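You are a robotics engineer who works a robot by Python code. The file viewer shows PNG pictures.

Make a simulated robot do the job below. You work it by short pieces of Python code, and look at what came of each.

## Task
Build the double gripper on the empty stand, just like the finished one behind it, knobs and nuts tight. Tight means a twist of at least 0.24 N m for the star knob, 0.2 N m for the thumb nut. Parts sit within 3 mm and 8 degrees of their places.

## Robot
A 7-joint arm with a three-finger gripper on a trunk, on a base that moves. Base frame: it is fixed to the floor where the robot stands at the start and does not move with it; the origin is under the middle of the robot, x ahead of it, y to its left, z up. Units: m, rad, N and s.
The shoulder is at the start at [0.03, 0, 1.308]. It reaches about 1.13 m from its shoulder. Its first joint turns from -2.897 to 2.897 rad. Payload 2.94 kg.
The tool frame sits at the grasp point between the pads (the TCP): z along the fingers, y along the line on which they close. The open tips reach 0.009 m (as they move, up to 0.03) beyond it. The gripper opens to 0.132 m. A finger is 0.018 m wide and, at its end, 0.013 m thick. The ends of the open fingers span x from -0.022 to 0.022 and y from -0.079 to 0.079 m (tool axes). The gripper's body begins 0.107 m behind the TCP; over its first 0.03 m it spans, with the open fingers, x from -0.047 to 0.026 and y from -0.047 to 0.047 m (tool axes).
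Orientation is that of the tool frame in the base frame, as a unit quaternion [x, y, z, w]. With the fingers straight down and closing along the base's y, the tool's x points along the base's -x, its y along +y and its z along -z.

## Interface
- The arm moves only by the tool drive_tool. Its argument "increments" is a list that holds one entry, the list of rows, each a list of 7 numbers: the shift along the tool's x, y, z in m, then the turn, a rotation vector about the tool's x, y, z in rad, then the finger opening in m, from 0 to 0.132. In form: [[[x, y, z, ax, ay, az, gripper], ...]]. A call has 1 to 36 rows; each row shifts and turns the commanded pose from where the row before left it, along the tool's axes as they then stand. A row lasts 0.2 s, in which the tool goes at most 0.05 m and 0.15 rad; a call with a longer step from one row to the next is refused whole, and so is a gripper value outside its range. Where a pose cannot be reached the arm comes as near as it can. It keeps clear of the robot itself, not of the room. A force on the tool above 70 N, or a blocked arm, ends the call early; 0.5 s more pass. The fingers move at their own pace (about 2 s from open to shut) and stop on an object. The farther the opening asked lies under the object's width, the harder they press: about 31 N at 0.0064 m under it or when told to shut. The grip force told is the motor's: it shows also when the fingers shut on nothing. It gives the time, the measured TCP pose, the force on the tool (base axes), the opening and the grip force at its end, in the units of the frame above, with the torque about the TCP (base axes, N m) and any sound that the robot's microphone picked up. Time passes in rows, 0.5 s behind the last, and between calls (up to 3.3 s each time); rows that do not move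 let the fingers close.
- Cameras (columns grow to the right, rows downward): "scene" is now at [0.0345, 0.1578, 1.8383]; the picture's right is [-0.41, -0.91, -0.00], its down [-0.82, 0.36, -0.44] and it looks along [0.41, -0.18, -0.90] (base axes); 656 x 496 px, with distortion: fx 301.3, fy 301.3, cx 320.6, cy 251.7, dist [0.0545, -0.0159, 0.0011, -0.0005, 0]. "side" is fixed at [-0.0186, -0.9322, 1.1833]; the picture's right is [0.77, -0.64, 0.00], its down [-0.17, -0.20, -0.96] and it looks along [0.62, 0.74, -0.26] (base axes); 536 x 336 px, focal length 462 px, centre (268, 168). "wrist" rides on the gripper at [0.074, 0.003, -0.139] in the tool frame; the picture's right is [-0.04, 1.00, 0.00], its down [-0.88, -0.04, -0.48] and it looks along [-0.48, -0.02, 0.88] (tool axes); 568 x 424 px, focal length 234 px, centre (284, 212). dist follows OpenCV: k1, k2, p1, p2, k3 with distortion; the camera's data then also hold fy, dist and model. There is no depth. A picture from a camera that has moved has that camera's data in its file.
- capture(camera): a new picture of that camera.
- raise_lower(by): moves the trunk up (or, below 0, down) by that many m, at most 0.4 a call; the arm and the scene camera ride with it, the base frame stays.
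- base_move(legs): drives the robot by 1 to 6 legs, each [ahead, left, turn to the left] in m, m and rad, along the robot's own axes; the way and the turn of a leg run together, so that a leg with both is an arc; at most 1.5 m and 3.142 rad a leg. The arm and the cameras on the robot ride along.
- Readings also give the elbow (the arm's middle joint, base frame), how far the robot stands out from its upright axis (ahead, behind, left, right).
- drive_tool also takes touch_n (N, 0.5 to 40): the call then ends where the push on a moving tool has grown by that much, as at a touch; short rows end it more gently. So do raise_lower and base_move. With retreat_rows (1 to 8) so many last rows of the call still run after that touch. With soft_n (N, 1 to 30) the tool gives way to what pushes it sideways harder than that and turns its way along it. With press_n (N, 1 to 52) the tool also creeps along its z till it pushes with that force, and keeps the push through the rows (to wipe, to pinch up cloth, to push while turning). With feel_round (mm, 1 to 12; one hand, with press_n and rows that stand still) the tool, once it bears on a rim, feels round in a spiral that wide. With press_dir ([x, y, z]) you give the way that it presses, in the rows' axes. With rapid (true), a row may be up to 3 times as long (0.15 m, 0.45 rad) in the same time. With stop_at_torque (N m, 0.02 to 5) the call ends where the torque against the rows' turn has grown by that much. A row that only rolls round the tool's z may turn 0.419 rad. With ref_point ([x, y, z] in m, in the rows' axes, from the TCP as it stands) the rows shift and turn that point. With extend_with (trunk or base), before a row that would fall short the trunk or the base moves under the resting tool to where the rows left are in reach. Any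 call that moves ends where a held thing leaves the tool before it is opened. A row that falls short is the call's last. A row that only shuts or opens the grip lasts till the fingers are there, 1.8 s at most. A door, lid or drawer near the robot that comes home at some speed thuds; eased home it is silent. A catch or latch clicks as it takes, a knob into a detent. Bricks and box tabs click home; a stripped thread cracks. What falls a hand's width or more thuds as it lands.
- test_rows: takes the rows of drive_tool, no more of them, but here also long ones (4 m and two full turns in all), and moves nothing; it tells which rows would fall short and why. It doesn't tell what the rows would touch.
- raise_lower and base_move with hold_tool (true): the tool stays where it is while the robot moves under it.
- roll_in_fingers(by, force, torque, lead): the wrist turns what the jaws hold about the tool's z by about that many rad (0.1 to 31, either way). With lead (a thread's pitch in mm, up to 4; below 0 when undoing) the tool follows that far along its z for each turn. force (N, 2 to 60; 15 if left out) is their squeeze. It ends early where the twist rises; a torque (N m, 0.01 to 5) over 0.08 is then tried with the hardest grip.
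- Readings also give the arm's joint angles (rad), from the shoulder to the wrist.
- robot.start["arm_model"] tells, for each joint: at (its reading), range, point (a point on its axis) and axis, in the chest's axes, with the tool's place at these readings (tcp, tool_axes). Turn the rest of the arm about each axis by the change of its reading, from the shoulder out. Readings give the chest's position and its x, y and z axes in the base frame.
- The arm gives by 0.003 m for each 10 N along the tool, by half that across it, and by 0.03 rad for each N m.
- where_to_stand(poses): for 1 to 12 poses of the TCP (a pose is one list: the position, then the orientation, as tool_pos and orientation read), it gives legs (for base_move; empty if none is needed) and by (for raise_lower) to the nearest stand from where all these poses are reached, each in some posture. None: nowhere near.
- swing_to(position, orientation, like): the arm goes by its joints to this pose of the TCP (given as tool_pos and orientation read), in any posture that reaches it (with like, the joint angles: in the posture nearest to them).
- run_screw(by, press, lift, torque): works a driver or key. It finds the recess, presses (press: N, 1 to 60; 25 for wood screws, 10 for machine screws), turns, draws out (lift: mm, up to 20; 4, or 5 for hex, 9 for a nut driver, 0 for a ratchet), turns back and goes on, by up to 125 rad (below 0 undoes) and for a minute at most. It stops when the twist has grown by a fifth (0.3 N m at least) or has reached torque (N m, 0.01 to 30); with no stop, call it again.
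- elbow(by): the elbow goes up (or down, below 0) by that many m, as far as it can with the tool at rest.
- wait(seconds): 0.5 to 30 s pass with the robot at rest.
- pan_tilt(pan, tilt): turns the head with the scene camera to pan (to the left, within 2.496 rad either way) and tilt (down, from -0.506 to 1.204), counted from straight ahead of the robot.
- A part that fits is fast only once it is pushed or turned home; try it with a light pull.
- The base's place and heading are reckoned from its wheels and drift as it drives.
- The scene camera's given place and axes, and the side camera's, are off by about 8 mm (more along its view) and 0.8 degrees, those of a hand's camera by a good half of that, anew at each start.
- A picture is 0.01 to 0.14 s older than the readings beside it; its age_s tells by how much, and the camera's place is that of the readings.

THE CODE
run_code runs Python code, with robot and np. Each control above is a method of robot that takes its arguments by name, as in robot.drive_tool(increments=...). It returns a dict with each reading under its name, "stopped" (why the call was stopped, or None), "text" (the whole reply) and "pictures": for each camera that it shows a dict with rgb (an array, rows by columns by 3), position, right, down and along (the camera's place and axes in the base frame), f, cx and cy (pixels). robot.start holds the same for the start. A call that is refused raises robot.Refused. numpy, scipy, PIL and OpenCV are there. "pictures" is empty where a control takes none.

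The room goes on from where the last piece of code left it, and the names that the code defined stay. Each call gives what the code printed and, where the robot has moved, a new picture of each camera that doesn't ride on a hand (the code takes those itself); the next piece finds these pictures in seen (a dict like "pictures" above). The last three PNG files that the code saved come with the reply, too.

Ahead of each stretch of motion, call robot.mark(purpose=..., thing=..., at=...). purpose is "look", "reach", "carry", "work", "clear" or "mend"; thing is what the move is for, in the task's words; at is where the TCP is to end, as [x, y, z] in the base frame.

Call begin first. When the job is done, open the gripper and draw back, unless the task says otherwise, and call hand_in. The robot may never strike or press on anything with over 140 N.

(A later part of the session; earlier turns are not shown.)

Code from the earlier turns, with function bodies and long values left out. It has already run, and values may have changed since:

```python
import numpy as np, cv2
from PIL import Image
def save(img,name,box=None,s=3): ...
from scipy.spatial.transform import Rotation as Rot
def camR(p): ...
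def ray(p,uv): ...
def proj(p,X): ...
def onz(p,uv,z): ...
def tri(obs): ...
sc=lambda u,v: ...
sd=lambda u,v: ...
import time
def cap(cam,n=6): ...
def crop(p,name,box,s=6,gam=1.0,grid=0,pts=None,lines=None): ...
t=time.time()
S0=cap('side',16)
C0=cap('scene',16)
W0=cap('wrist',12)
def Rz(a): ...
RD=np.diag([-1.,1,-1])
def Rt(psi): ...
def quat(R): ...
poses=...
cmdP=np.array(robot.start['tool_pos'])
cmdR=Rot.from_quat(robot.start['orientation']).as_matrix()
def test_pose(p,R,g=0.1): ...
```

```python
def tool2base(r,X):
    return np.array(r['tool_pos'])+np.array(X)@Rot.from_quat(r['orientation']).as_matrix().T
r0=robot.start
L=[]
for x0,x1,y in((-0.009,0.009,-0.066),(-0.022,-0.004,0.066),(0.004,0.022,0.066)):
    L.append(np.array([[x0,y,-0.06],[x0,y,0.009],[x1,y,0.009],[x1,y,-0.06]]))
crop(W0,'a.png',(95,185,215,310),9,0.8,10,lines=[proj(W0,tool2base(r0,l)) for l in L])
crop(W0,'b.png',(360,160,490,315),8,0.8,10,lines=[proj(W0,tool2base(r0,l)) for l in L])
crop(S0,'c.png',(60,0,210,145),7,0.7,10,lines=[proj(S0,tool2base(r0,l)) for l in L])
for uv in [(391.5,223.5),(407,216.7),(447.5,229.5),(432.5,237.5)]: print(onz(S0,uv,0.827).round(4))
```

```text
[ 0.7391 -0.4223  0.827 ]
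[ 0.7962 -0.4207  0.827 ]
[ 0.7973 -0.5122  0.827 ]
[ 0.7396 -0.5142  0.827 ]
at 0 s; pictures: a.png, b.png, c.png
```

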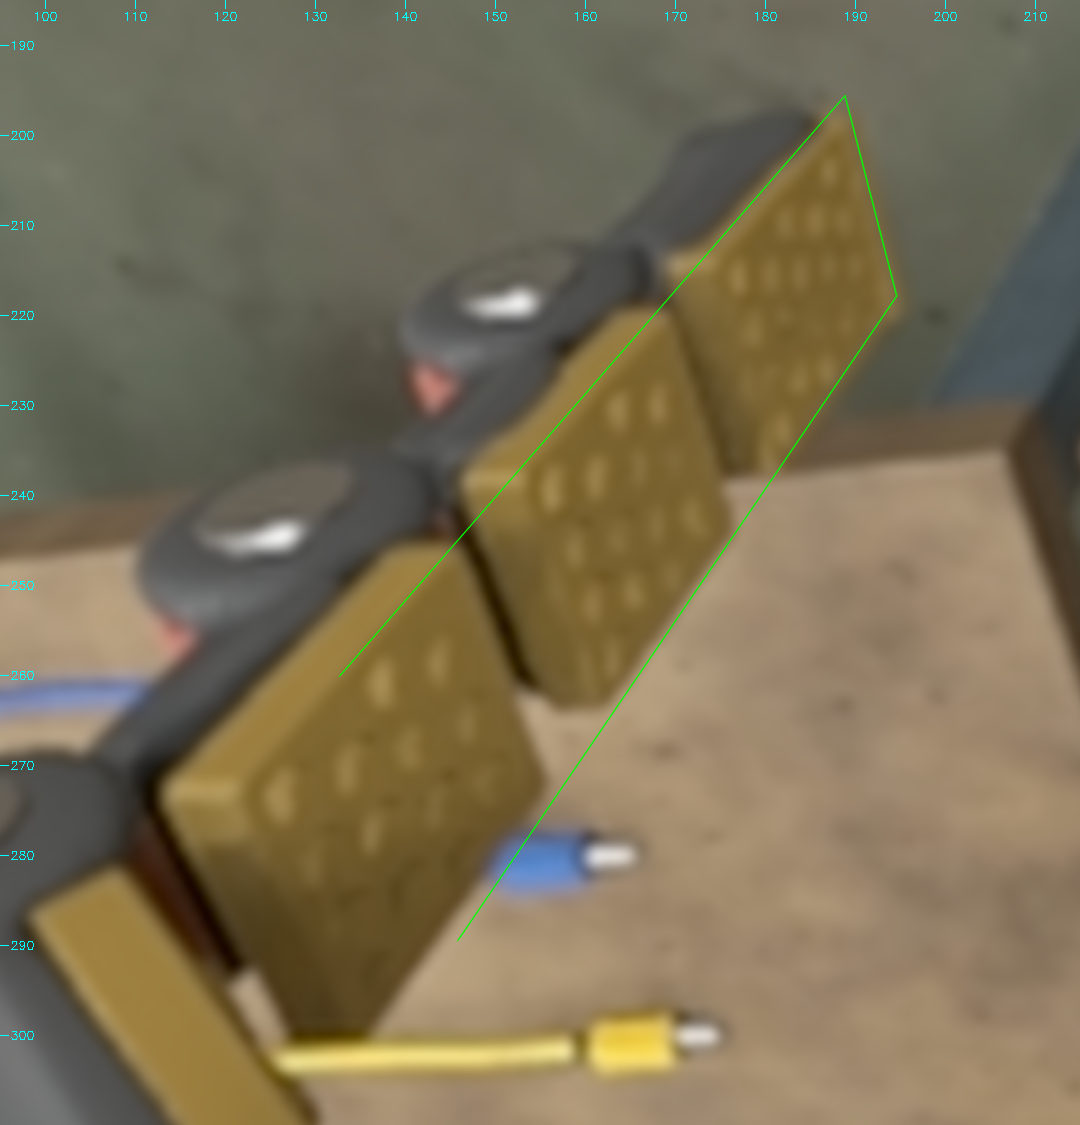

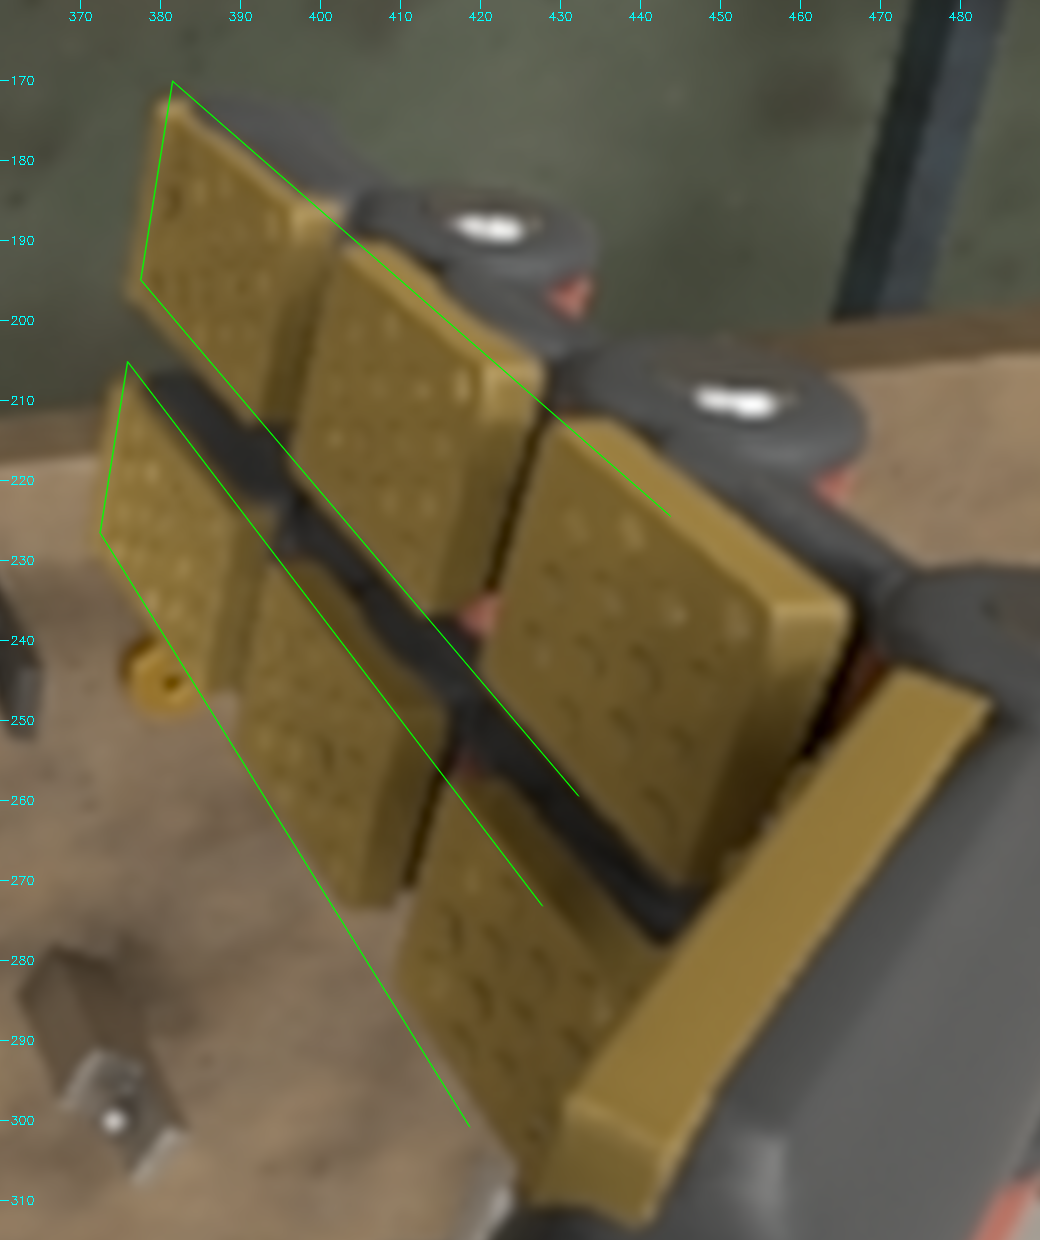

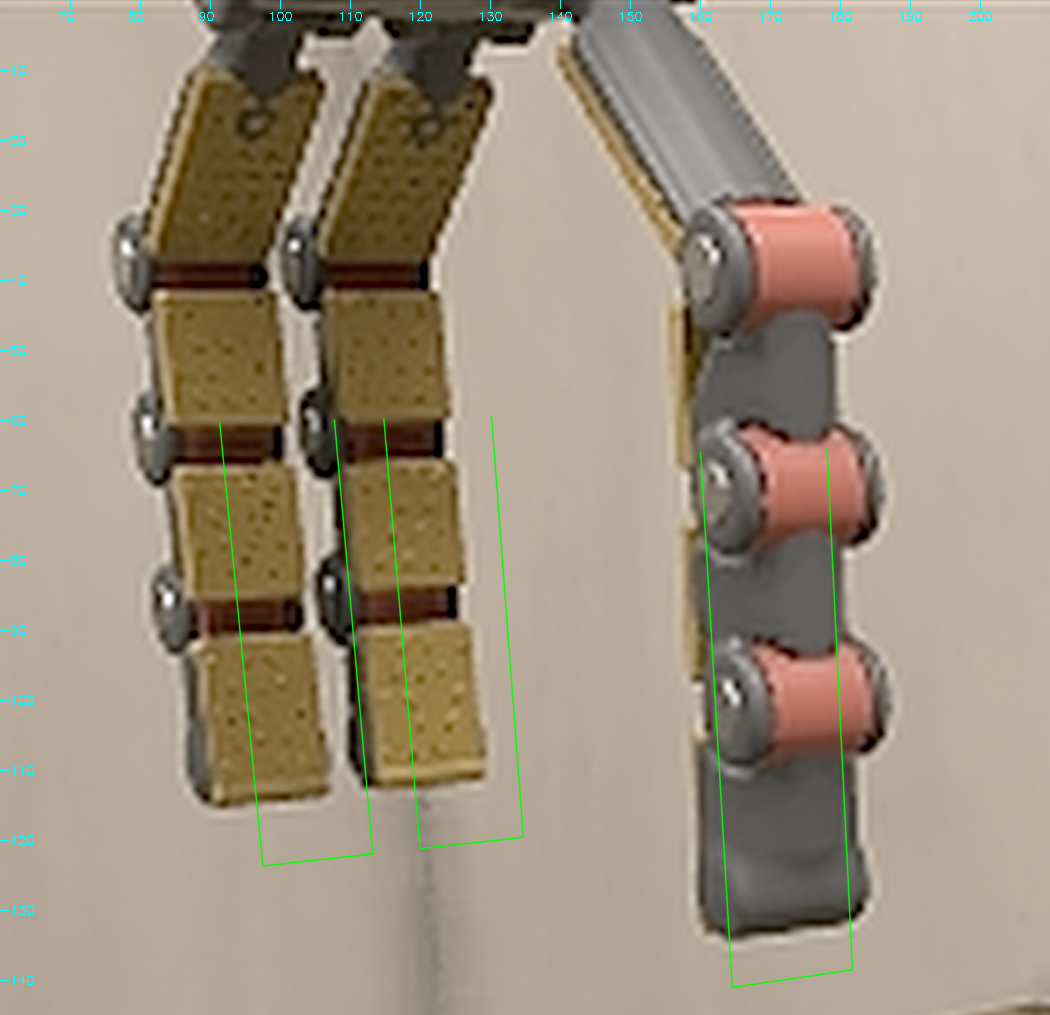

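```python
import pickle, os
from scipy.spatial.transform import Slerp
LOG=[]; VIEWS=[]
last=robot.start; cmdG=0.132
def meas(r=None):
    r=r or last
    return np.array(r['tool_pos']),Rot.from_quat(r['orientation']).as_matrix()
def yaw_of(R): return np.degrees(np.arctan2(-R[0,1],R[1,1]))
def brief(r):
    p,R=meas(r)
    print('t',r['t'],'pos',p,'yaw %.2f'%yaw_of(R),'tilt',R[:2,2].round(4),'F',r['wrist_force'],'T',r['wrist_torque'],'w',r['gripper_width'],'gf',r['gripper_force'],'stop',r['stopped'])
    print('   cmd-meas mm',((cmdP-p)*1e3).round(1),'rot',Rot.from_matrix(cmdR@R.T).as_rotvec().round(4),'j',r['joint angles'],'chest',r['chest position'])
    known=('t:','tool_pos','orientation','wrist_force','wrist_torque','gripper_width','gripper_force','joint angles','elbow','trunk travel','robot x','stands out','chest','head pan')
    for l in r['text'].split('\n'):
        if l.strip() and not l.startswith(known): print('   >',l)
def rows_from(poses,grips,P=None,R=None):
    P=cmdP if P is None else P; R=cmdR if R is None else R
    rows=[]
    for (p,Q),g in zip(poses,grips):
        rows.append([float(x) for x in list(R.T@(p-P))+list(Rot.from_matrix(R.T@Q).as_rotvec())+[g]]); P,R=p,Q
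    return rows
def drive(poses,grips,quiet=False,**kw):
    global cmdP,cmdR,cmdG,last
    if np.isscalar(grips): grips=[grips]*len(poses)
    poses=[(np.array(p,float),Q) for p,Q in poses]
    for i in range(0,len(poses),36):
        rows=rows_from(poses[i:i+36],grips[i:i+36])
        r=robot.drive_tool(increments=[rows],**kw)
        last=r; cmdP,cmdR=poses[i:i+36][-1]; cmdG=grips[i:i+36][-1]
        LOG.append(dict(cmdP=cmdP.copy(),cmdR=cmdR.copy(),kw=kw,r={k:v for k,v in r.items() if k!='pictures'}))
        if r['stopped'] or any(k in kw for k in('press_n','soft_n')):
            if not quiet: brief(r)
            cmdP,cmdR=meas(r); return r
    if not quiet: brief(r)
    return r
def plan(wps,v=0.042,w=0.14,blend=0.04,ramp=3.0,vend=None):
    """wps: [(pos, yaw deg or R)], rounded corners, eased ends; yaw goes the way the numbers say"""
    Ps=[cmdP]+[np.array(p,float) for p,_ in wps]
    Rs=[cmdR]+[(Rt(q) if np.isscalar(q) else q) for _,q in wps]
    # unwrapped yaw + small tilt
    ys=[yaw_of(cmdR)+360*np.round((YAW-yaw_of(cmdR))/360)]
    for (_,q),Q in zip(wps,Rs[1:]):
        ys.append(q if np.isscalar(q) else yaw_of(Q)+360*np.round((ys[-1]-yaw_of(Q))/360))
    ts=[Rot.from_matrix(Rt(y).T@Q).as_rotvec() for y,Q in zip(ys,Rs)]
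    V=[np.r_[p,np.radians(y),t] for p,y,t in zip(Ps,ys,ts)]
    pts=[V[0]]
    for i in range(1,len(V)-1):
        l0=np.linalg.norm(V[i][:3]-V[i-1][:3])+1e-9; l1=np.linalg.norm(V[i+1][:3]-V[i][:3])+1e-9
        a=V[i]+(V[i-1]-V[i])*min(blend/l0,0.5); b=V[i]+(V[i+1]-V[i])*min(blend/l1,0.5)
        pts+= [(1-s)**2*a+2*s*(1-s)*V[i]+s*s*b for s in np.linspace(0,1,15)]
    pts.append(V[-1]); pts=np.array(pts); d=np.diff(pts,axis=0)
    c=np.r_[0,np.cumsum(np.maximum(np.linalg.norm(d[:,:3],axis=1)/v,np.linalg.norm(d[:,3:],axis=1)/w)+1e-9)]
    S=c[-1]; rp=min(ramp,max(np.sqrt(S*ramp),1e-3)); vp=rp/ramp if rp<ramp else 1.0
    T=S/vp+rp; n=max(int(np.ceil(T)),1); tt=np.arange(1,n+1)*T/n
    s=np.where(tt<rp,0.5*vp*tt**2/rp,np.where(tt>T-rp,S-0.5*vp*(T-tt)**2/rp,vp*(tt-rp/2)))
    Q=np.array([np.interp(s,c,pts[:,k]) for k in range(7)]).T; Q[-1]=V[-1]
    return [(q[:3],Rt(np.degrees(q[3]))@Rot.from_rotvec(q[4:]).as_matrix()) for q in Q],ys[-1]
YAW=0.0
def go(wps,g=None,gat=0.0,v=0.042,w=0.14,blend=0.04,ramp=3.0,**kw):
    global YAW
    poses,y=plan(wps,v,w,blend,ramp); n=len(poses)
    gs=[cmdG if (g is None or i<gat*n) else g for i in range(n)]
    r=drive(poses,gs,**kw); YAW=y; return r
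def look(tag,n=8,side=False):
    p=cap('wrist',n); p['tag']=tag; p['tool']=meas(); p['cmd']=(cmdP.copy(),cmdR.copy()); p['w']=last['gripper_width']; p['r']={k:v for k,v in last.items() if k!='pictures'}
    if side: p['side']=cap('side',n)
    VIEWS.append(p); pickle.dump(p,open('v%03d.pkl'%(len(VIEWS)-1),'wb'))
    P,R=p['tool']
    print('view',len(VIEWS)-1,tag,'cam in tool',((p['position']-P)@R).round(4),Rot.from_matrix(R.T@camR(p)).as_rotvec().round(4))
    return p
look('start')
robot.mark(purpose='reach',thing='blue spacer plate',at=[0.765,-0.468,0.84])
r=robot.base_move(legs=[[0.05,-0.15,0.0]]); last=r; cmdP,cmdR=meas(r); brief(r); print(r['robot x, y, heading'])
look('after base',side=True)
go([([0.56,-0.53,1.04],1.0)],g=0.115)
p=look('way1',side=True)
save(p['rgb'],'a.png',None,2.5)
```

```text
view 0 start cam in tool [ 0.074   0.004  -0.1409] [-0.3798 -0.4006  1.5768]
t 1.5 pos [ 0.2332 -0.629   1.1084] yaw -0.00 tilt [-0.002  0.   ] F [0.1, -0.6, 0.6] T [0.02, 0.02, -0.02] w 0.1322 gf 0.1 stop None
   cmd-meas mm [0. 0. 0.] rot [0. 0. 0.] j [1.258, 0.147, 0.564, 1.749, -0.002, 0.681, -1.258] chest [0.0505, -0.1505, 1.3065]
[0.05, -0.1493, -0.002]
view 1 after base cam in tool [ 0.0735  0.0045 -0.137 ] [-0.3801 -0.4026  1.5788]
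t 5.1 pos [ 0.5607 -0.5342  1.0387] yaw 0.80 tilt [-0.002  0.002] F [-0.8, 0.4, 0.0] T [0.0, 0.02, -0.02] w 0.1147 gf 0.0 stop None
   cmd-meas mm [-0.7  4.2  1.3] rot [-0.002  -0.002   0.0035] j [0.675, 0.464, 0.525, 1.438, 0.002, 0.71, -0.691] chest [0.0534, -0.1515, 1.3064]
   > joints allow a turn about the tool's z of: [3.665, -2.269]
view 2 way1 cam in tool [ 0.0742  0.004  -0.1392] [-0.3834 -0.3986  1.5751]
at 5 s; pictures: scene, side, a.png
```

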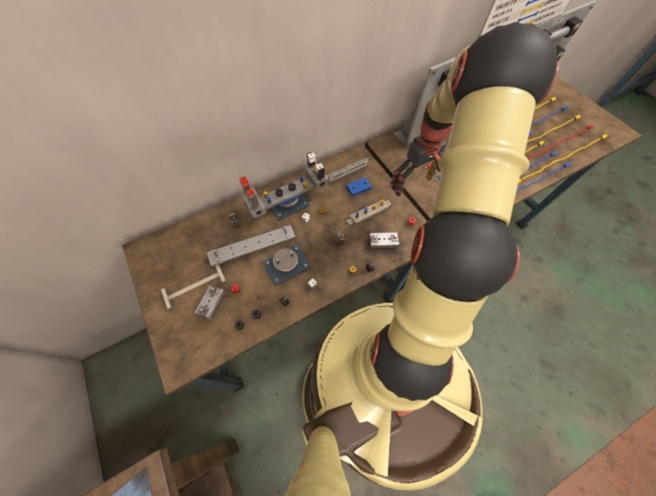

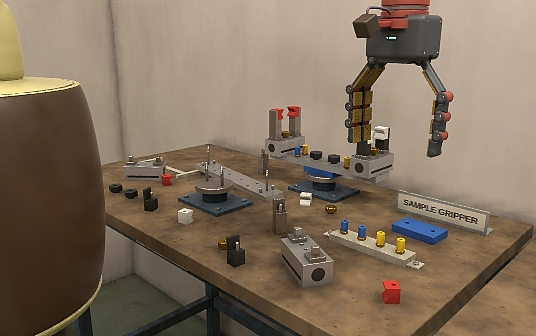

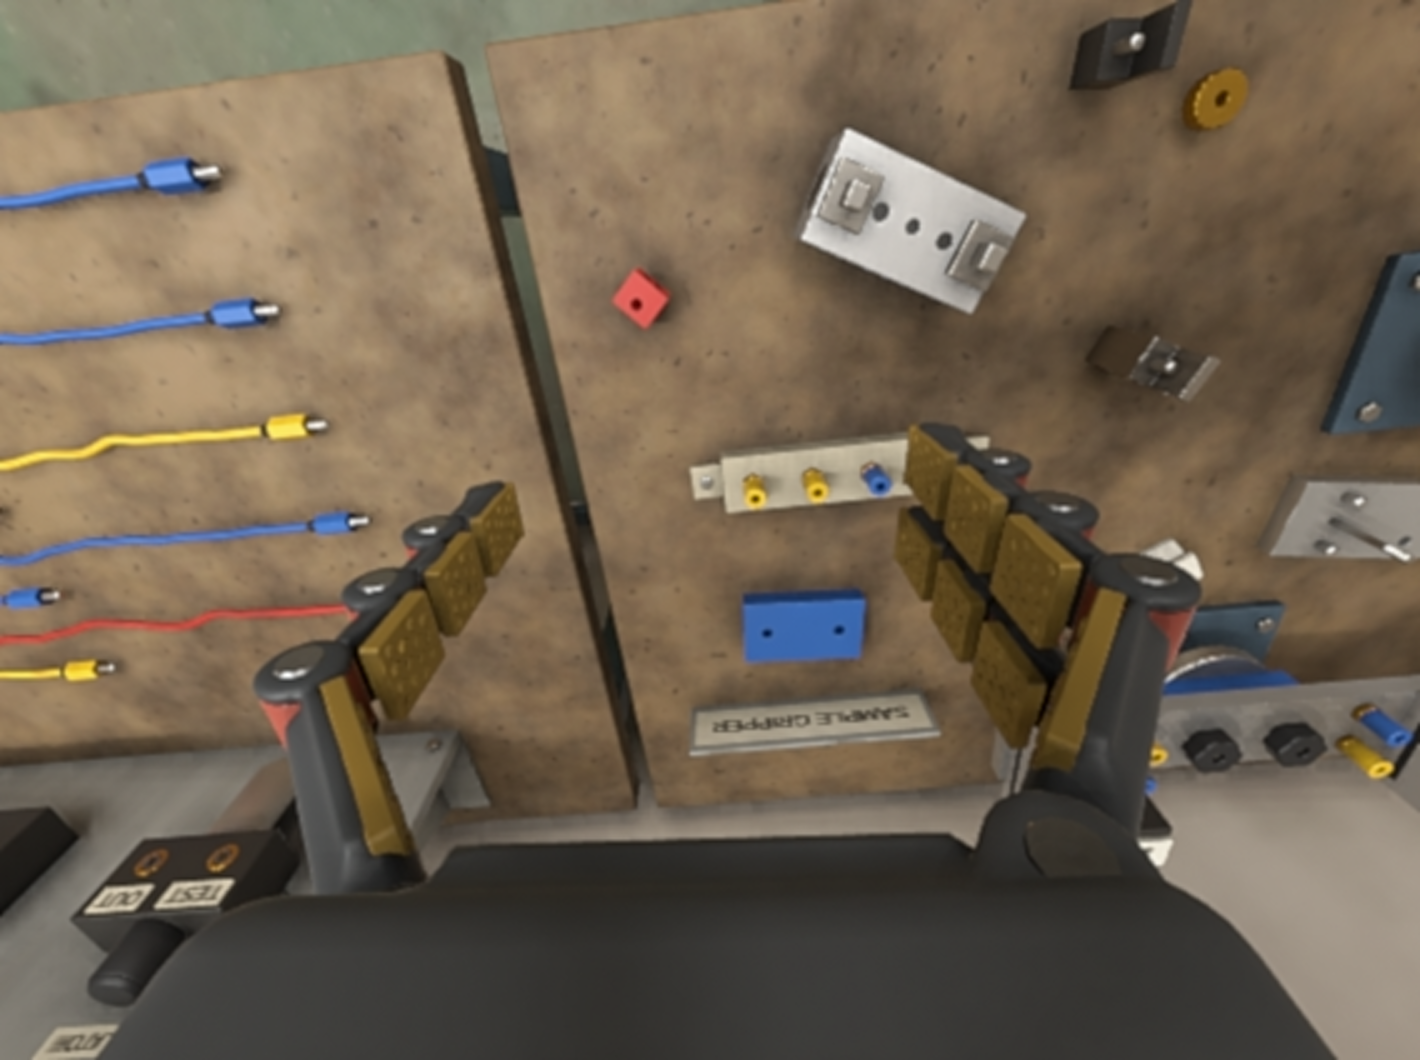

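```python
MR=RD.T@camR(VIEWS[0]); Mt=np.array([0.074,0.003,-0.139])
def toolof(p):
    R=camR(p)@MR.T; return np.array(p['position'])-R@Mt,R
for v in VIEWS:
    P,R=toolof(v); print(v['tag'],v['position'],P.round(4),'yaw %.3f'%yaw_of(R),R[:2,2].round(4),'read',v['tool'][0],'cmd',v['cmd'][0])
print(MR)
for i in range(3):
    q=robot.capture(camera='wrist')['pictures']['wrist']; print(q['position'],q['right'],q['along'])
print(last['pictures'].keys()); 
for c,q in last['pictures'].items(): print(c,q['position'],q['right'],q['along'])
p=VIEWS[2]
crop(p,'a.png',(265,160,405,310),8,0.9,10)
crop(p['side'],'b.png',(330,0,470,170),7,0.8,10)
```

```text
start [ 0.1122 -0.4813  1.2454] [ 0.1862 -0.4843  1.1064] yaw -0.000 [-0. -0.] read [ 0.1862 -0.485   1.1045] cmd [ 0.1862 -0.485   1.1045]
after base [ 0.16   -0.6245  1.2455] [ 0.2339 -0.628   1.1065] yaw -0.138 [-0.0007 -0.0025] read [ 0.2332 -0.629   1.1084] cmd [ 0.2332 -0.629   1.1084]
way1 [ 0.4867 -0.5315  1.1781] [ 0.5606 -0.5329  1.039 ] yaw 0.937 [-0.0009  0.003 ] read [ 0.5607 -0.5342  1.0387] cmd [ 0.56 -0.53  1.04]
[[-4.28183584e-02 -8.79170122e-01 -4.74580324e-01]
 [ 9.99082686e-01 -3.73878963e-02 -2.08789927e-02]
 [ 6.12626639e-04 -4.75038989e-01  8.79964535e-01]]
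[ 0.4867 -0.5315  1.1781] [0.0265 0.9997 0.0024] [ 0.4741 -0.0105 -0.8804]
[ 0.4867 -0.5315  1.1781] [0.0265 0.9997 0.0024] [ 0.4741 -0.0105 -0.8804]
[ 0.4867 -0.5315  1.1781] [0.0265 0.9997 0.0024] [ 0.4741 -0.0105 -0.8804]
dict_keys([])
at 5 s; pictures: a.png, b.png
```

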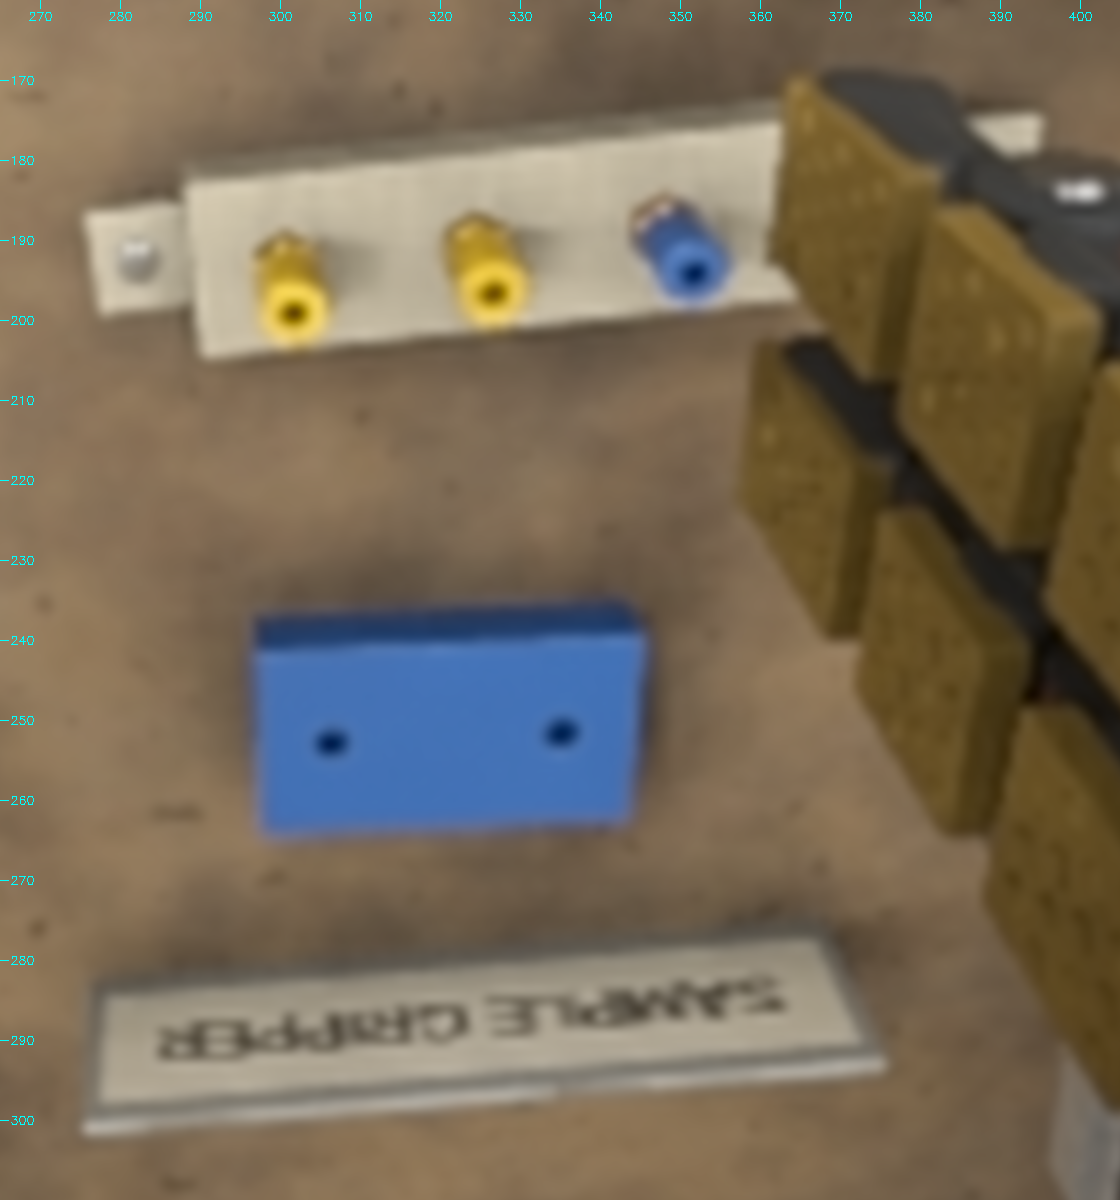

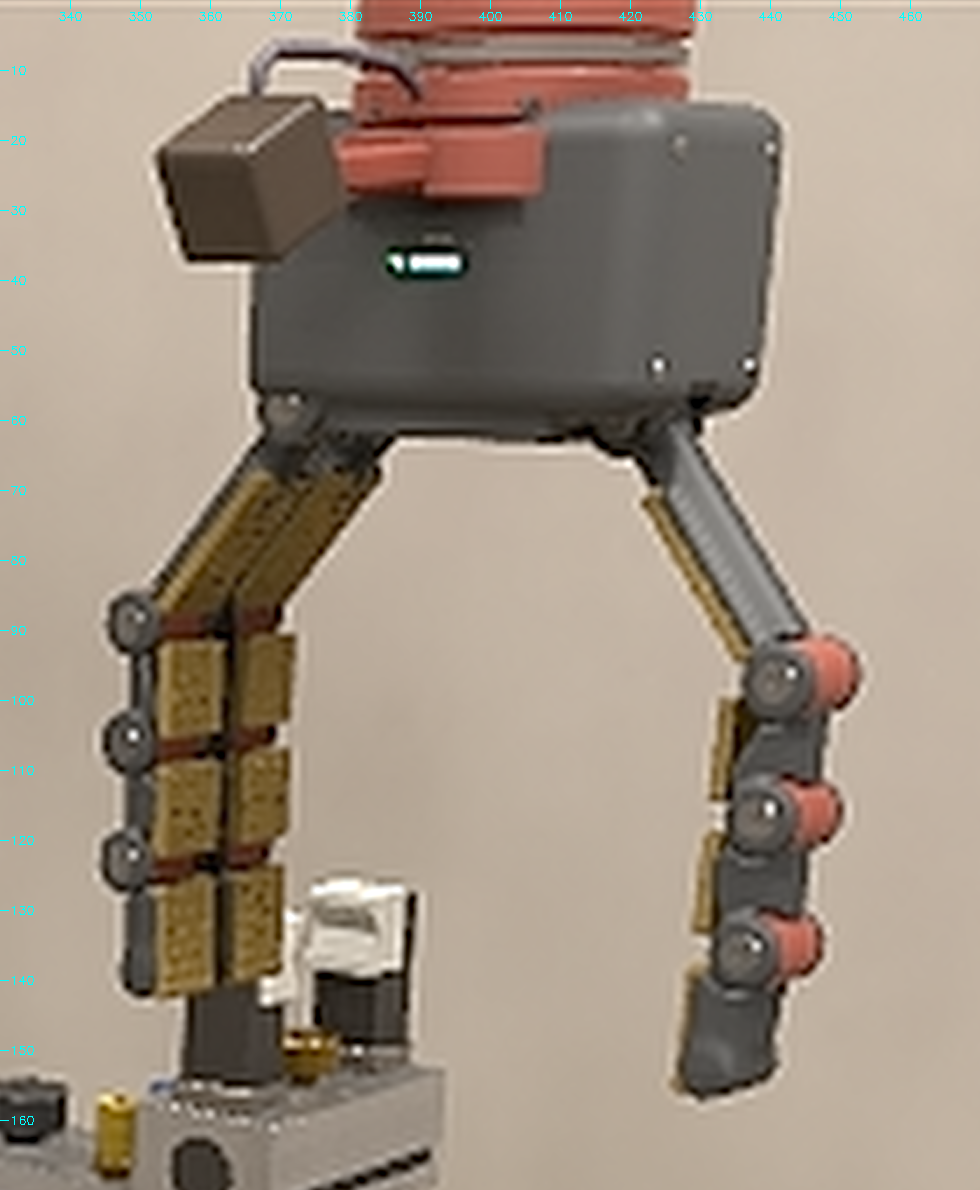

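```python
p=VIEWS[2]
for z in (0.815,0.822,0.83):
    a,b=onz(p,(306.3,252.7),z),onz(p,(335.1,251.5),z); print(z,a.round(4),b.round(4),np.linalg.norm(a-b),np.degrees(np.arctan2(-(b-a)[0],(b-a)[1])))
def sync():
    """take the hand's place from the hand camera's pose"""
    global cmdP,cmdR
    q=robot.capture(camera='wrist')['pictures']['wrist']; return toolof(q)
def where():
    P,R=sync(); print('  at',P.round(4),'yaw %.2f'%yaw_of(R),'tilt',R[:2,2].round(4),'cmd-at mm',((cmdP-P)*1e3).round(2),'rot',Rot.from_matrix(cmdR@R.T).as_rotvec().round(4)); return P,R
go([([0.74,-0.468,0.98],1.0),([0.757,-0.464,0.92],1.0)],g=0.11)
where()
p=look('over spacer',side=True)
save(p['rgb'],'a.png',None,2.5)
```

```text
0.815 [ 0.7732 -0.4949  0.815 ] [ 0.7719 -0.4392  0.815 ] 0.055748535985401255 1.3714764013682894
0.822 [ 0.7677 -0.4956  0.822 ] [ 0.7664 -0.4409  0.822 ] 0.05467379141944753 1.3714764013681688
0.83 [ 0.7614 -0.4964  0.83  ] [ 0.7601 -0.443   0.83  ] 0.05344551191550042 1.3714764013682292
t 7.6 pos [ 0.7583 -0.4657  0.9195] yaw 0.80 tilt [-0.006  0.004] F [-0.3, -0.4, 0.4] T [-0.02, -0.02, 0.0] w 0.11 gf 0.0 stop None
   cmd-meas mm [-1.3  1.7  0.5] rot [-0.0039 -0.006   0.0035] j [0.438, 0.97, 0.382, 0.958, 0.002, 0.831, -0.456] chest [0.0562, -0.1517, 1.3065]
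   > joints allow a turn about the tool's z of: [3.316, -2.443]
  at [ 0.7591 -0.4662  0.9214] yaw 0.78 tilt [-0.0042  0.0034] cmd-at mm [-2.14  2.21 -1.38] rot [-0.0034 -0.0042  0.0038]
view 3 over spacer cam in tool [ 0.0734  0.0026 -0.1408] [-0.3823 -0.4009  1.5773]
at 8 s; pictures: scene, side, a.png
```

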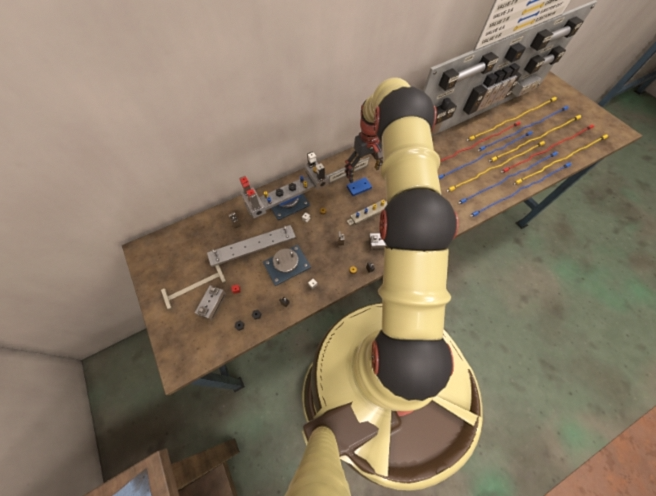

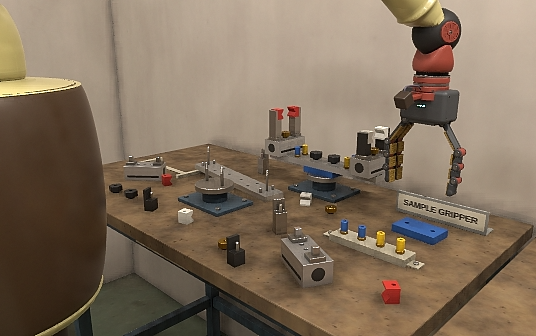

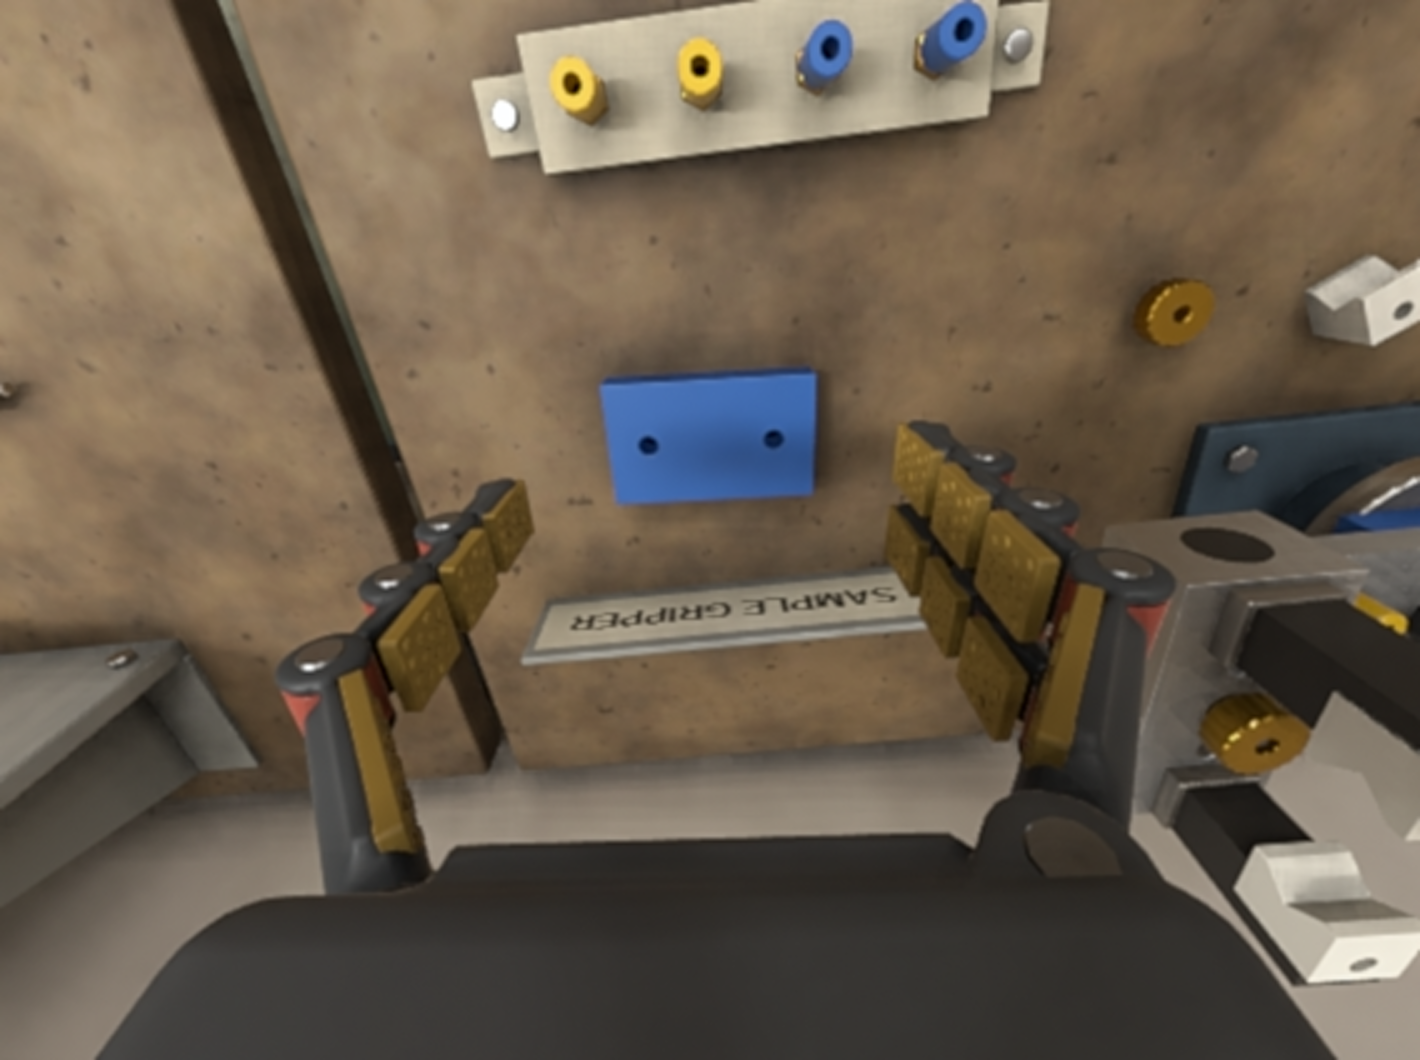

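```python
from scipy.optimize import least_squares
CAL=np.zeros(6); ZT=0.812; FW=234.3
def tc(p,cal=None,d=None):
    """true camera dict for a hand picture"""
    cal=CAL if cal is None else cal
    P,R=toolof(p)
    d=p.get('d',np.zeros(6)) if d is None else d
    P=P+d[:3]; R=Rot.from_rotvec(d[3:]).as_matrix()@R
    Rc=R@Rot.from_rotvec(cal[3:]).as_matrix()@MR
    q=dict(position=P+R@(Mt+cal[:3]),right=Rc[:,0],down=Rc[:,1],along=Rc[:,2],f=FW,cx=283.5,cy=211.5,P=P,R=R)
    if 'f32' in p: q['f32']=p['f32']; q['rgb']=p['rgb']
    return q
def rect(q,z,box,res=0.0005,img=None,interp=cv2.INTER_CUBIC):
    """top view: rows go along -x (far at top), columns along -y (left at left)"""
    x0,x1,y0,y1=box
    xs=np.arange(x1,x0,-res); ys=np.arange(y1,y0,-res)
    X,Y=np.meshgrid(xs,ys,indexing='ij'); W=np.c_[X.ravel(),Y.ravel(),np.full(X.size,z)]
    uv=proj(q,W); dep=(W-q['position'])@q['along']; uv[dep<0.02]=-99
    uv=uv.reshape(X.shape+(2,)).astype(np.float32)
    return cv2.remap(q['f32'] if img is None else img,uv[...,0],uv[...,1],interp),xs,ys
def tmask(p):
    a=cv2.GaussianBlur(p['f32'],(0,0),0.7); r,g,b=a[...,0]+1,a[...,1],a[...,2]
    m=(g/r>0.72)&(g/r<0.9)&(b/r>0.52)&(b/r<0.78)&(r>55)
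    m=cv2.morphologyEx(m.astype(np.uint8),cv2.MORPH_CLOSE,np.ones((2,2)))
    m[335:]=0; m[:2]=0; m[:,:2]=0; m[:,-2:]=0
    return cv2.erode(m,np.ones((7,7))).astype(np.float32)
TB=(0.33,0.95,-0.66,0.36); RES=0.0008
def prep(p):
    q=tc(p); m=tmask(p); g=np.log(p['f32'].mean(2)+5)
    G,xs,ys=rect(q,ZT,TB,RES,g); M,_,_=rect(q,ZT,TB,RES,m,cv2.INTER_LINEAR); M=(M>0.99).astype(np.float32)
    X,Y=np.meshgrid(xs,ys,indexing='ij')
    dep=(X-q['position'][0])*q['along'][0]+(Y-q['position'][1])*q['along'][1]+(ZT-q['position'][2])*q['along'][2]
    M*=(dep<0.56)&(Y>-0.635+0.085*(X-0.4))&(X>0.345-0.085*Y)&(X<0.91-0.085*Y)
    bl=lambda s:cv2.GaussianBlur(G*M,(0,0),s)/(cv2.GaussianBlur(M,(0,0),s)+1e-4)
    return (bl(1.3)-bl(5))*M,M,xs,ys,q
def match(i,j,cache,h=16,sr=8,step=20):
    for k in(i,j):
        if k not in cache: cache[k]=prep(VIEWS[k])
    A,MA,xs,ys,qa=cache[i]; B,MB,_,_,qb=cache[j]; out=[]
    ok=cv2.erode(MA*MB,np.ones((2*h+5,2*h+5)))
    for r in range(h+sr,A.shape[0]-h-sr-1,step):
        for c in range(h+sr,A.shape[1]-h-sr-1,step):
            if not ok[r,c]: continue
            s=cv2.matchTemplate(B[r-h-sr:r+h+sr+1,c-h-sr:c+h+sr+1],A[r-h:r+h+1,c-h:c+h+1],cv2.TM_CCOEFF_NORMED)
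            a,b=np.unravel_index(s.argmax(),s.shape)
            if s[a,b]<0.75 or min(a,b)==0 or max(a,b)==2*sr: continue
            Hs=np.array([[s[a+1,b]+s[a-1,b]-2*s[a,b],(s[a+1,b+1]+s[a-1,b-1]-s[a+1,b-1]-s[a-1,b+1])/4],[0,s[a,b+1]+s[a,b-1]-2*s[a,b]]]); Hs[1,0]=Hs[0,1]
            if np.linalg.eigvalsh(Hs).max()>-0.02: continue
            da,db=-np.linalg.solve(Hs,[(s[a+1,b]-s[a-1,b])/2,(s[a,b+1]-s[a,b-1])/2])
            ua=proj(qa,[xs[r],ys[c],ZT])[0]; ub=proj(qb,[xs[r]-(a+da-sr)*RES,ys[c]-(b+db-sr)*RES,ZT])[0]
            out.append(np.r_[ua,ub])
    return np.array(out).reshape(-1,4)
def onzN(q,uv,z):
    d=np.c_[(uv[:,0]-q['cx'])/q['f'],(uv[:,1]-q['cy'])/q['f'],np.ones(len(uv))]@np.array([q['right'],q['down'],q['along']])
    return q['position']+d*((z-q['position'][2])/d[:,2])[:,None]
for k,(a,b) in {'h1':((306.3,252.7),(648/2.5-.3,445/2.5-.3)),'h2':((335.1,251.5),(773/2.5-.3,439/2.5-.3)),'f1':((301.7,199),(572/2.5-.3,83/2.5-.3))}.items():
    print(k,tri([(tc(VIEWS[2]),a),(tc(VIEWS[3]),b)]))
cache={}; MM={}
for i,j in((2,3),(1,2),(0,2),(1,3)):
    MM[i,j]=m=match(i,j,cache,sr=12); print(i,j,len(m))
    if len(m): e=onzN(tc(VIEWS[i]),m[:,:2],ZT)-onzN(tc(VIEWS[j]),m[:,2:],ZT); print(np.median(e,0)*1e3,e.std(0)*1e3)
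Image.fromarray(np.clip(128+np.vstack([cache[2][0],cache[3][0]])*1500,0,255).astype(np.uint8)).save('a.png')
```

```text
h1 (array([ 0.7736095 , -0.4938367 ,  0.81589239]), [array([ 0.1, -0.1]), array([-0.1,  0.1])])
h2 (array([ 0.7722208 , -0.43860158,  0.81620266]), [array([-0.1,  0. ]), array([ 0.2, -0.1])])
f1 (array([ 0.64832774, -0.50551473,  0.83691624]), [array([ 0.1, -0.1]), array([-0.2,  0.1])])
2 3 31
[-6.07188185 -3.90441405  0.        ] [0.99597006 1.76964751 0.        ]
1 2 0
0 2 0
1 3 0
at 8 s; pictures: a.png
```

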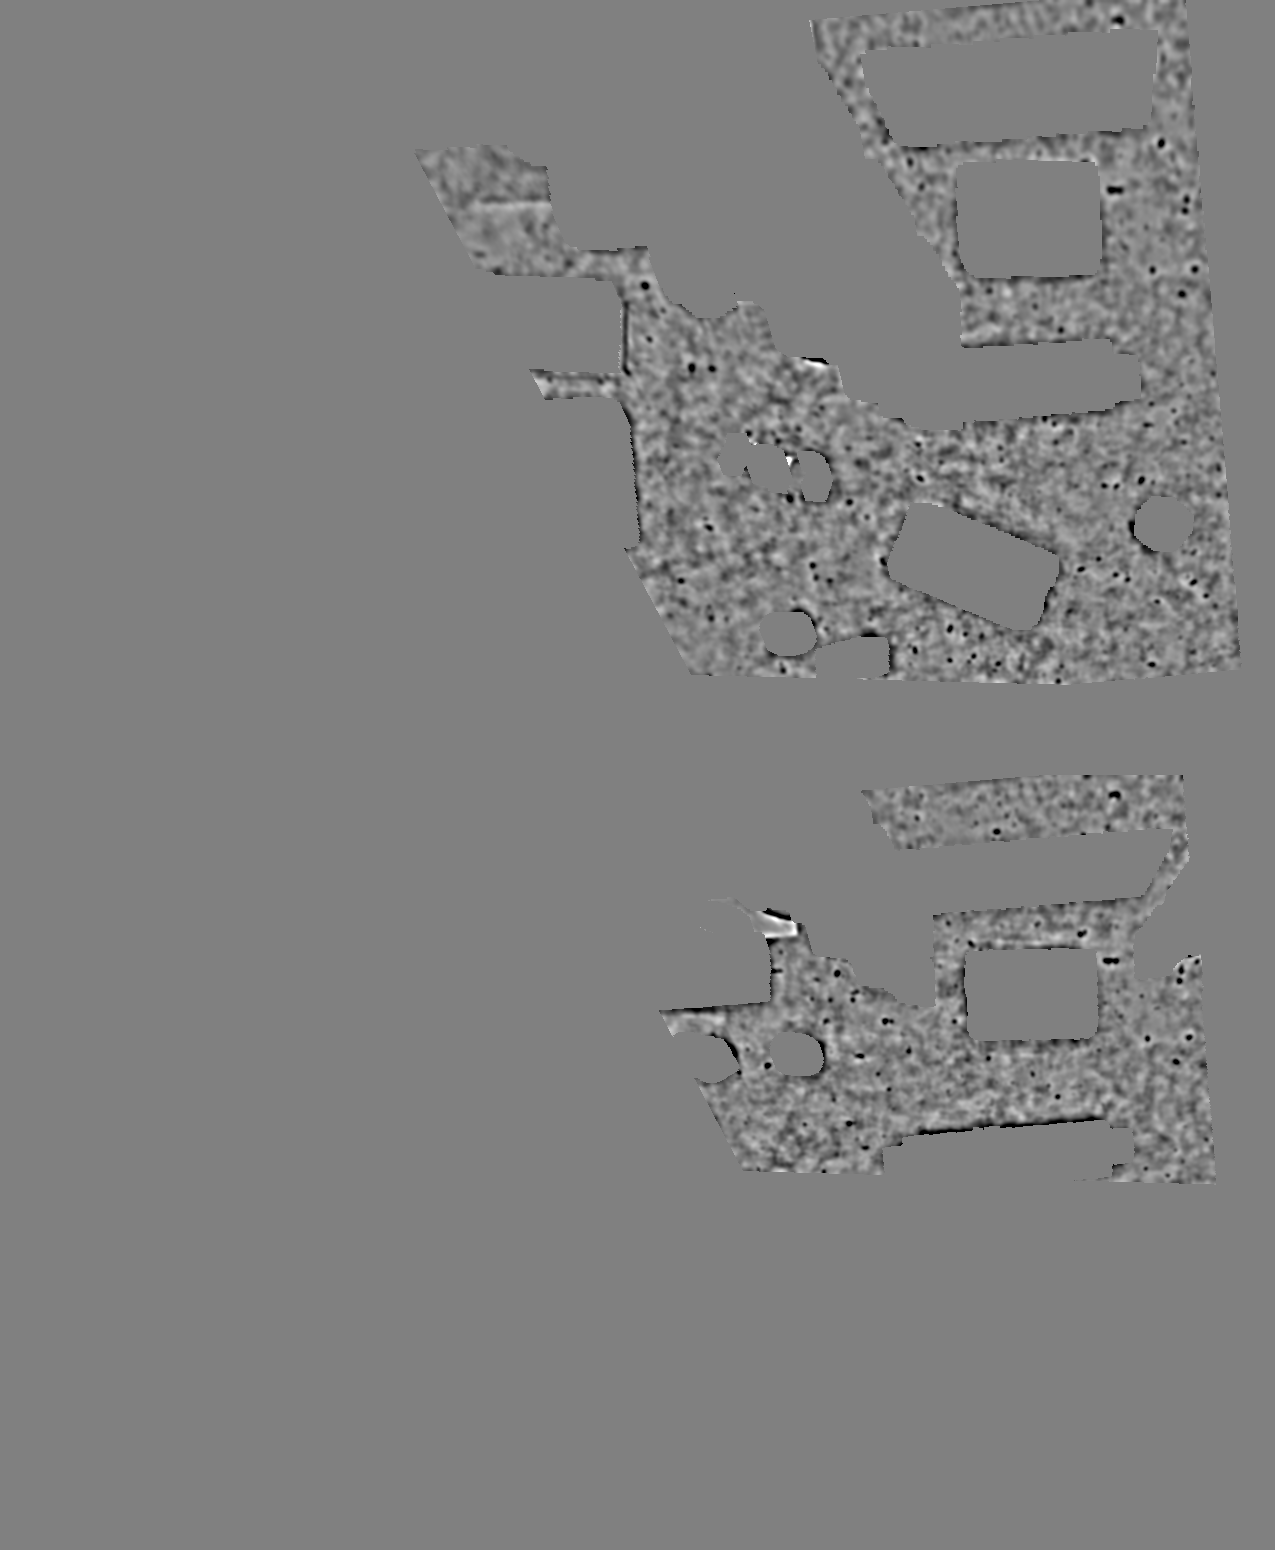

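```python
def projT(X,cal=None):
    """tool-frame points to hand picture"""
    cal=CAL if cal is None else cal
    Rc=Rot.from_rotvec(cal[3:]).as_matrix()@MR; Xc=(np.atleast_2d(X)-Mt-cal[:3])@Rc
    return np.c_[Xc[:,0]/Xc[:,2]*FW+283.5,Xc[:,1]/Xc[:,2]*FW+211.5]
def rayT(uv):
    Rc=Rot.from_rotvec(CAL[3:]).as_matrix()@MR; d=Rc@np.array([(uv[0]-283.5)/FW,(uv[1]-211.5)/FW,1]); return Mt+CAL[:3],d/np.linalg.norm(d)
def onT(uv,ax,val):
    o,d=rayT(uv); return o+d*(val-o[ax])/d[ax]
a=crop(VIEWS[3],None,(185,180,225,235),14,0.8,5); b=crop(VIEWS[3],None,(345,160,385,235),14,0.8,5)
Image.fromarray(np.hstack([np.pad(a,((0,b.shape[0]-a.shape[0]),(0,0),(0,0))),b])).save('a.png')
a=crop(VIEWS[0],None,(170,185,210,240),14,0.8,5); b=crop(VIEWS[0],None,(360,165,400,240),14,0.8,5)
Image.fromarray(np.hstack([np.pad(a,((0,b.shape[0]-a.shape[0]),(0,0),(0,0))),b])).save('b.png')
ZT=0.803; cache={}; MM={}
for i,j in((2,3),(1,2),(0,2)):
    MM[i,j]=m=match(i,j,cache,h=12,sr=10,step=12); print(i,j,len(m))
def BA(MM,tips=None,sd=(0.0003,0.0005),pts=None,verbose=True,free=(0,1)):
    global CAL,ZT
    ids=sorted({k for ij,m in MM.items() if len(m) for k in ij}); 
    def res(x,det=False):
        cal=x[:6]; z=x[6]; D={k:x[7+6*n:13+6*n] for n,k in enumerate(ids)}
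        Q={k:tc({kk:VIEWS[k][kk] for kk in('position','right','down','along')},cal,D[k]) for k in ids}
        out=[]
        for (i,j),m in MM.items():
            if len(m): 
                e=(onzN(Q[i],m[:,:2],z)-onzN(Q[j],m[:,2:],z))[:,:2]
                if det: print(i,j,len(m),'med',(np.median(e,0)*1e3).round(2),'mad',(np.median(abs(e),0)*1e3).round(2))
                out.append(e.ravel()/0.0004)
        if tips:
            for X,uv in tips:
                e=projT(X,cal)[0]-uv; out.append(e/0.7)
                if det: print('tip',e.round(1))
        out.append(cal[:3]/0.004); out.append(cal[3:]/0.008)
        for k in ids: out.append(D[k][:3]/(sd[0] if k not in free else 0.005)); out.append(D[k][3:]/(sd[1] if k not in free else 0.005))
        return np.concatenate(out)
    x0=np.r_[CAL,ZT,np.concatenate([VIEWS[k].get('d',np.zeros(6)) for k in ids])]
    s=least_squares(res,x0,loss='soft_l1',x_scale=1e-3); x=s.x
    if verbose: res(x,True)
    cov=np.linalg.inv(s.jac.T@s.jac)
    print('CAL',(x[:6]*1e3).round(2),'ZT %.4f'%x[6],'sd',(np.sqrt(np.diag(cov))[:7]*1e3).round(2))
    for n,k in enumerate(ids): VIEWS[k]['d']=x[7+6*n:13+6*n]; print(k,VIEWS[k]['tag'],(VIEWS[k]['d']*1e3).round(2))
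    CAL=x[:6].copy(); ZT=x[6]
BA(MM)
```

```text
2 3 147
1 2 115
0 2 100
2 3 147 med [ 0.01 -0.02] mad [0.15 0.13]
1 2 115 med [-0.01 -0.01] mad [0.21 0.29]
0 2 100 med [ 0.02 -0.01] mad [0.21 0.18]
CAL [ 0.07  0.02  0.08 -0.58  8.74  0.66] ZT 0.7959 sd [4.   4.   4.   1.42 1.47 2.57 4.05]
0 start [ 0.7   3.39 -2.19  5.16 -3.62 -0.33]
1 after base [2.55 1.48 2.91 1.84 3.91 1.79]
2 way1 [ 0.12 -0.01 -0.02 -0.8  -0.25 -1.34]
3 over spacer [-0.14 -0.    0.02  0.57  0.28  1.05]
at 8 s; pictures: a.png, b.png
```

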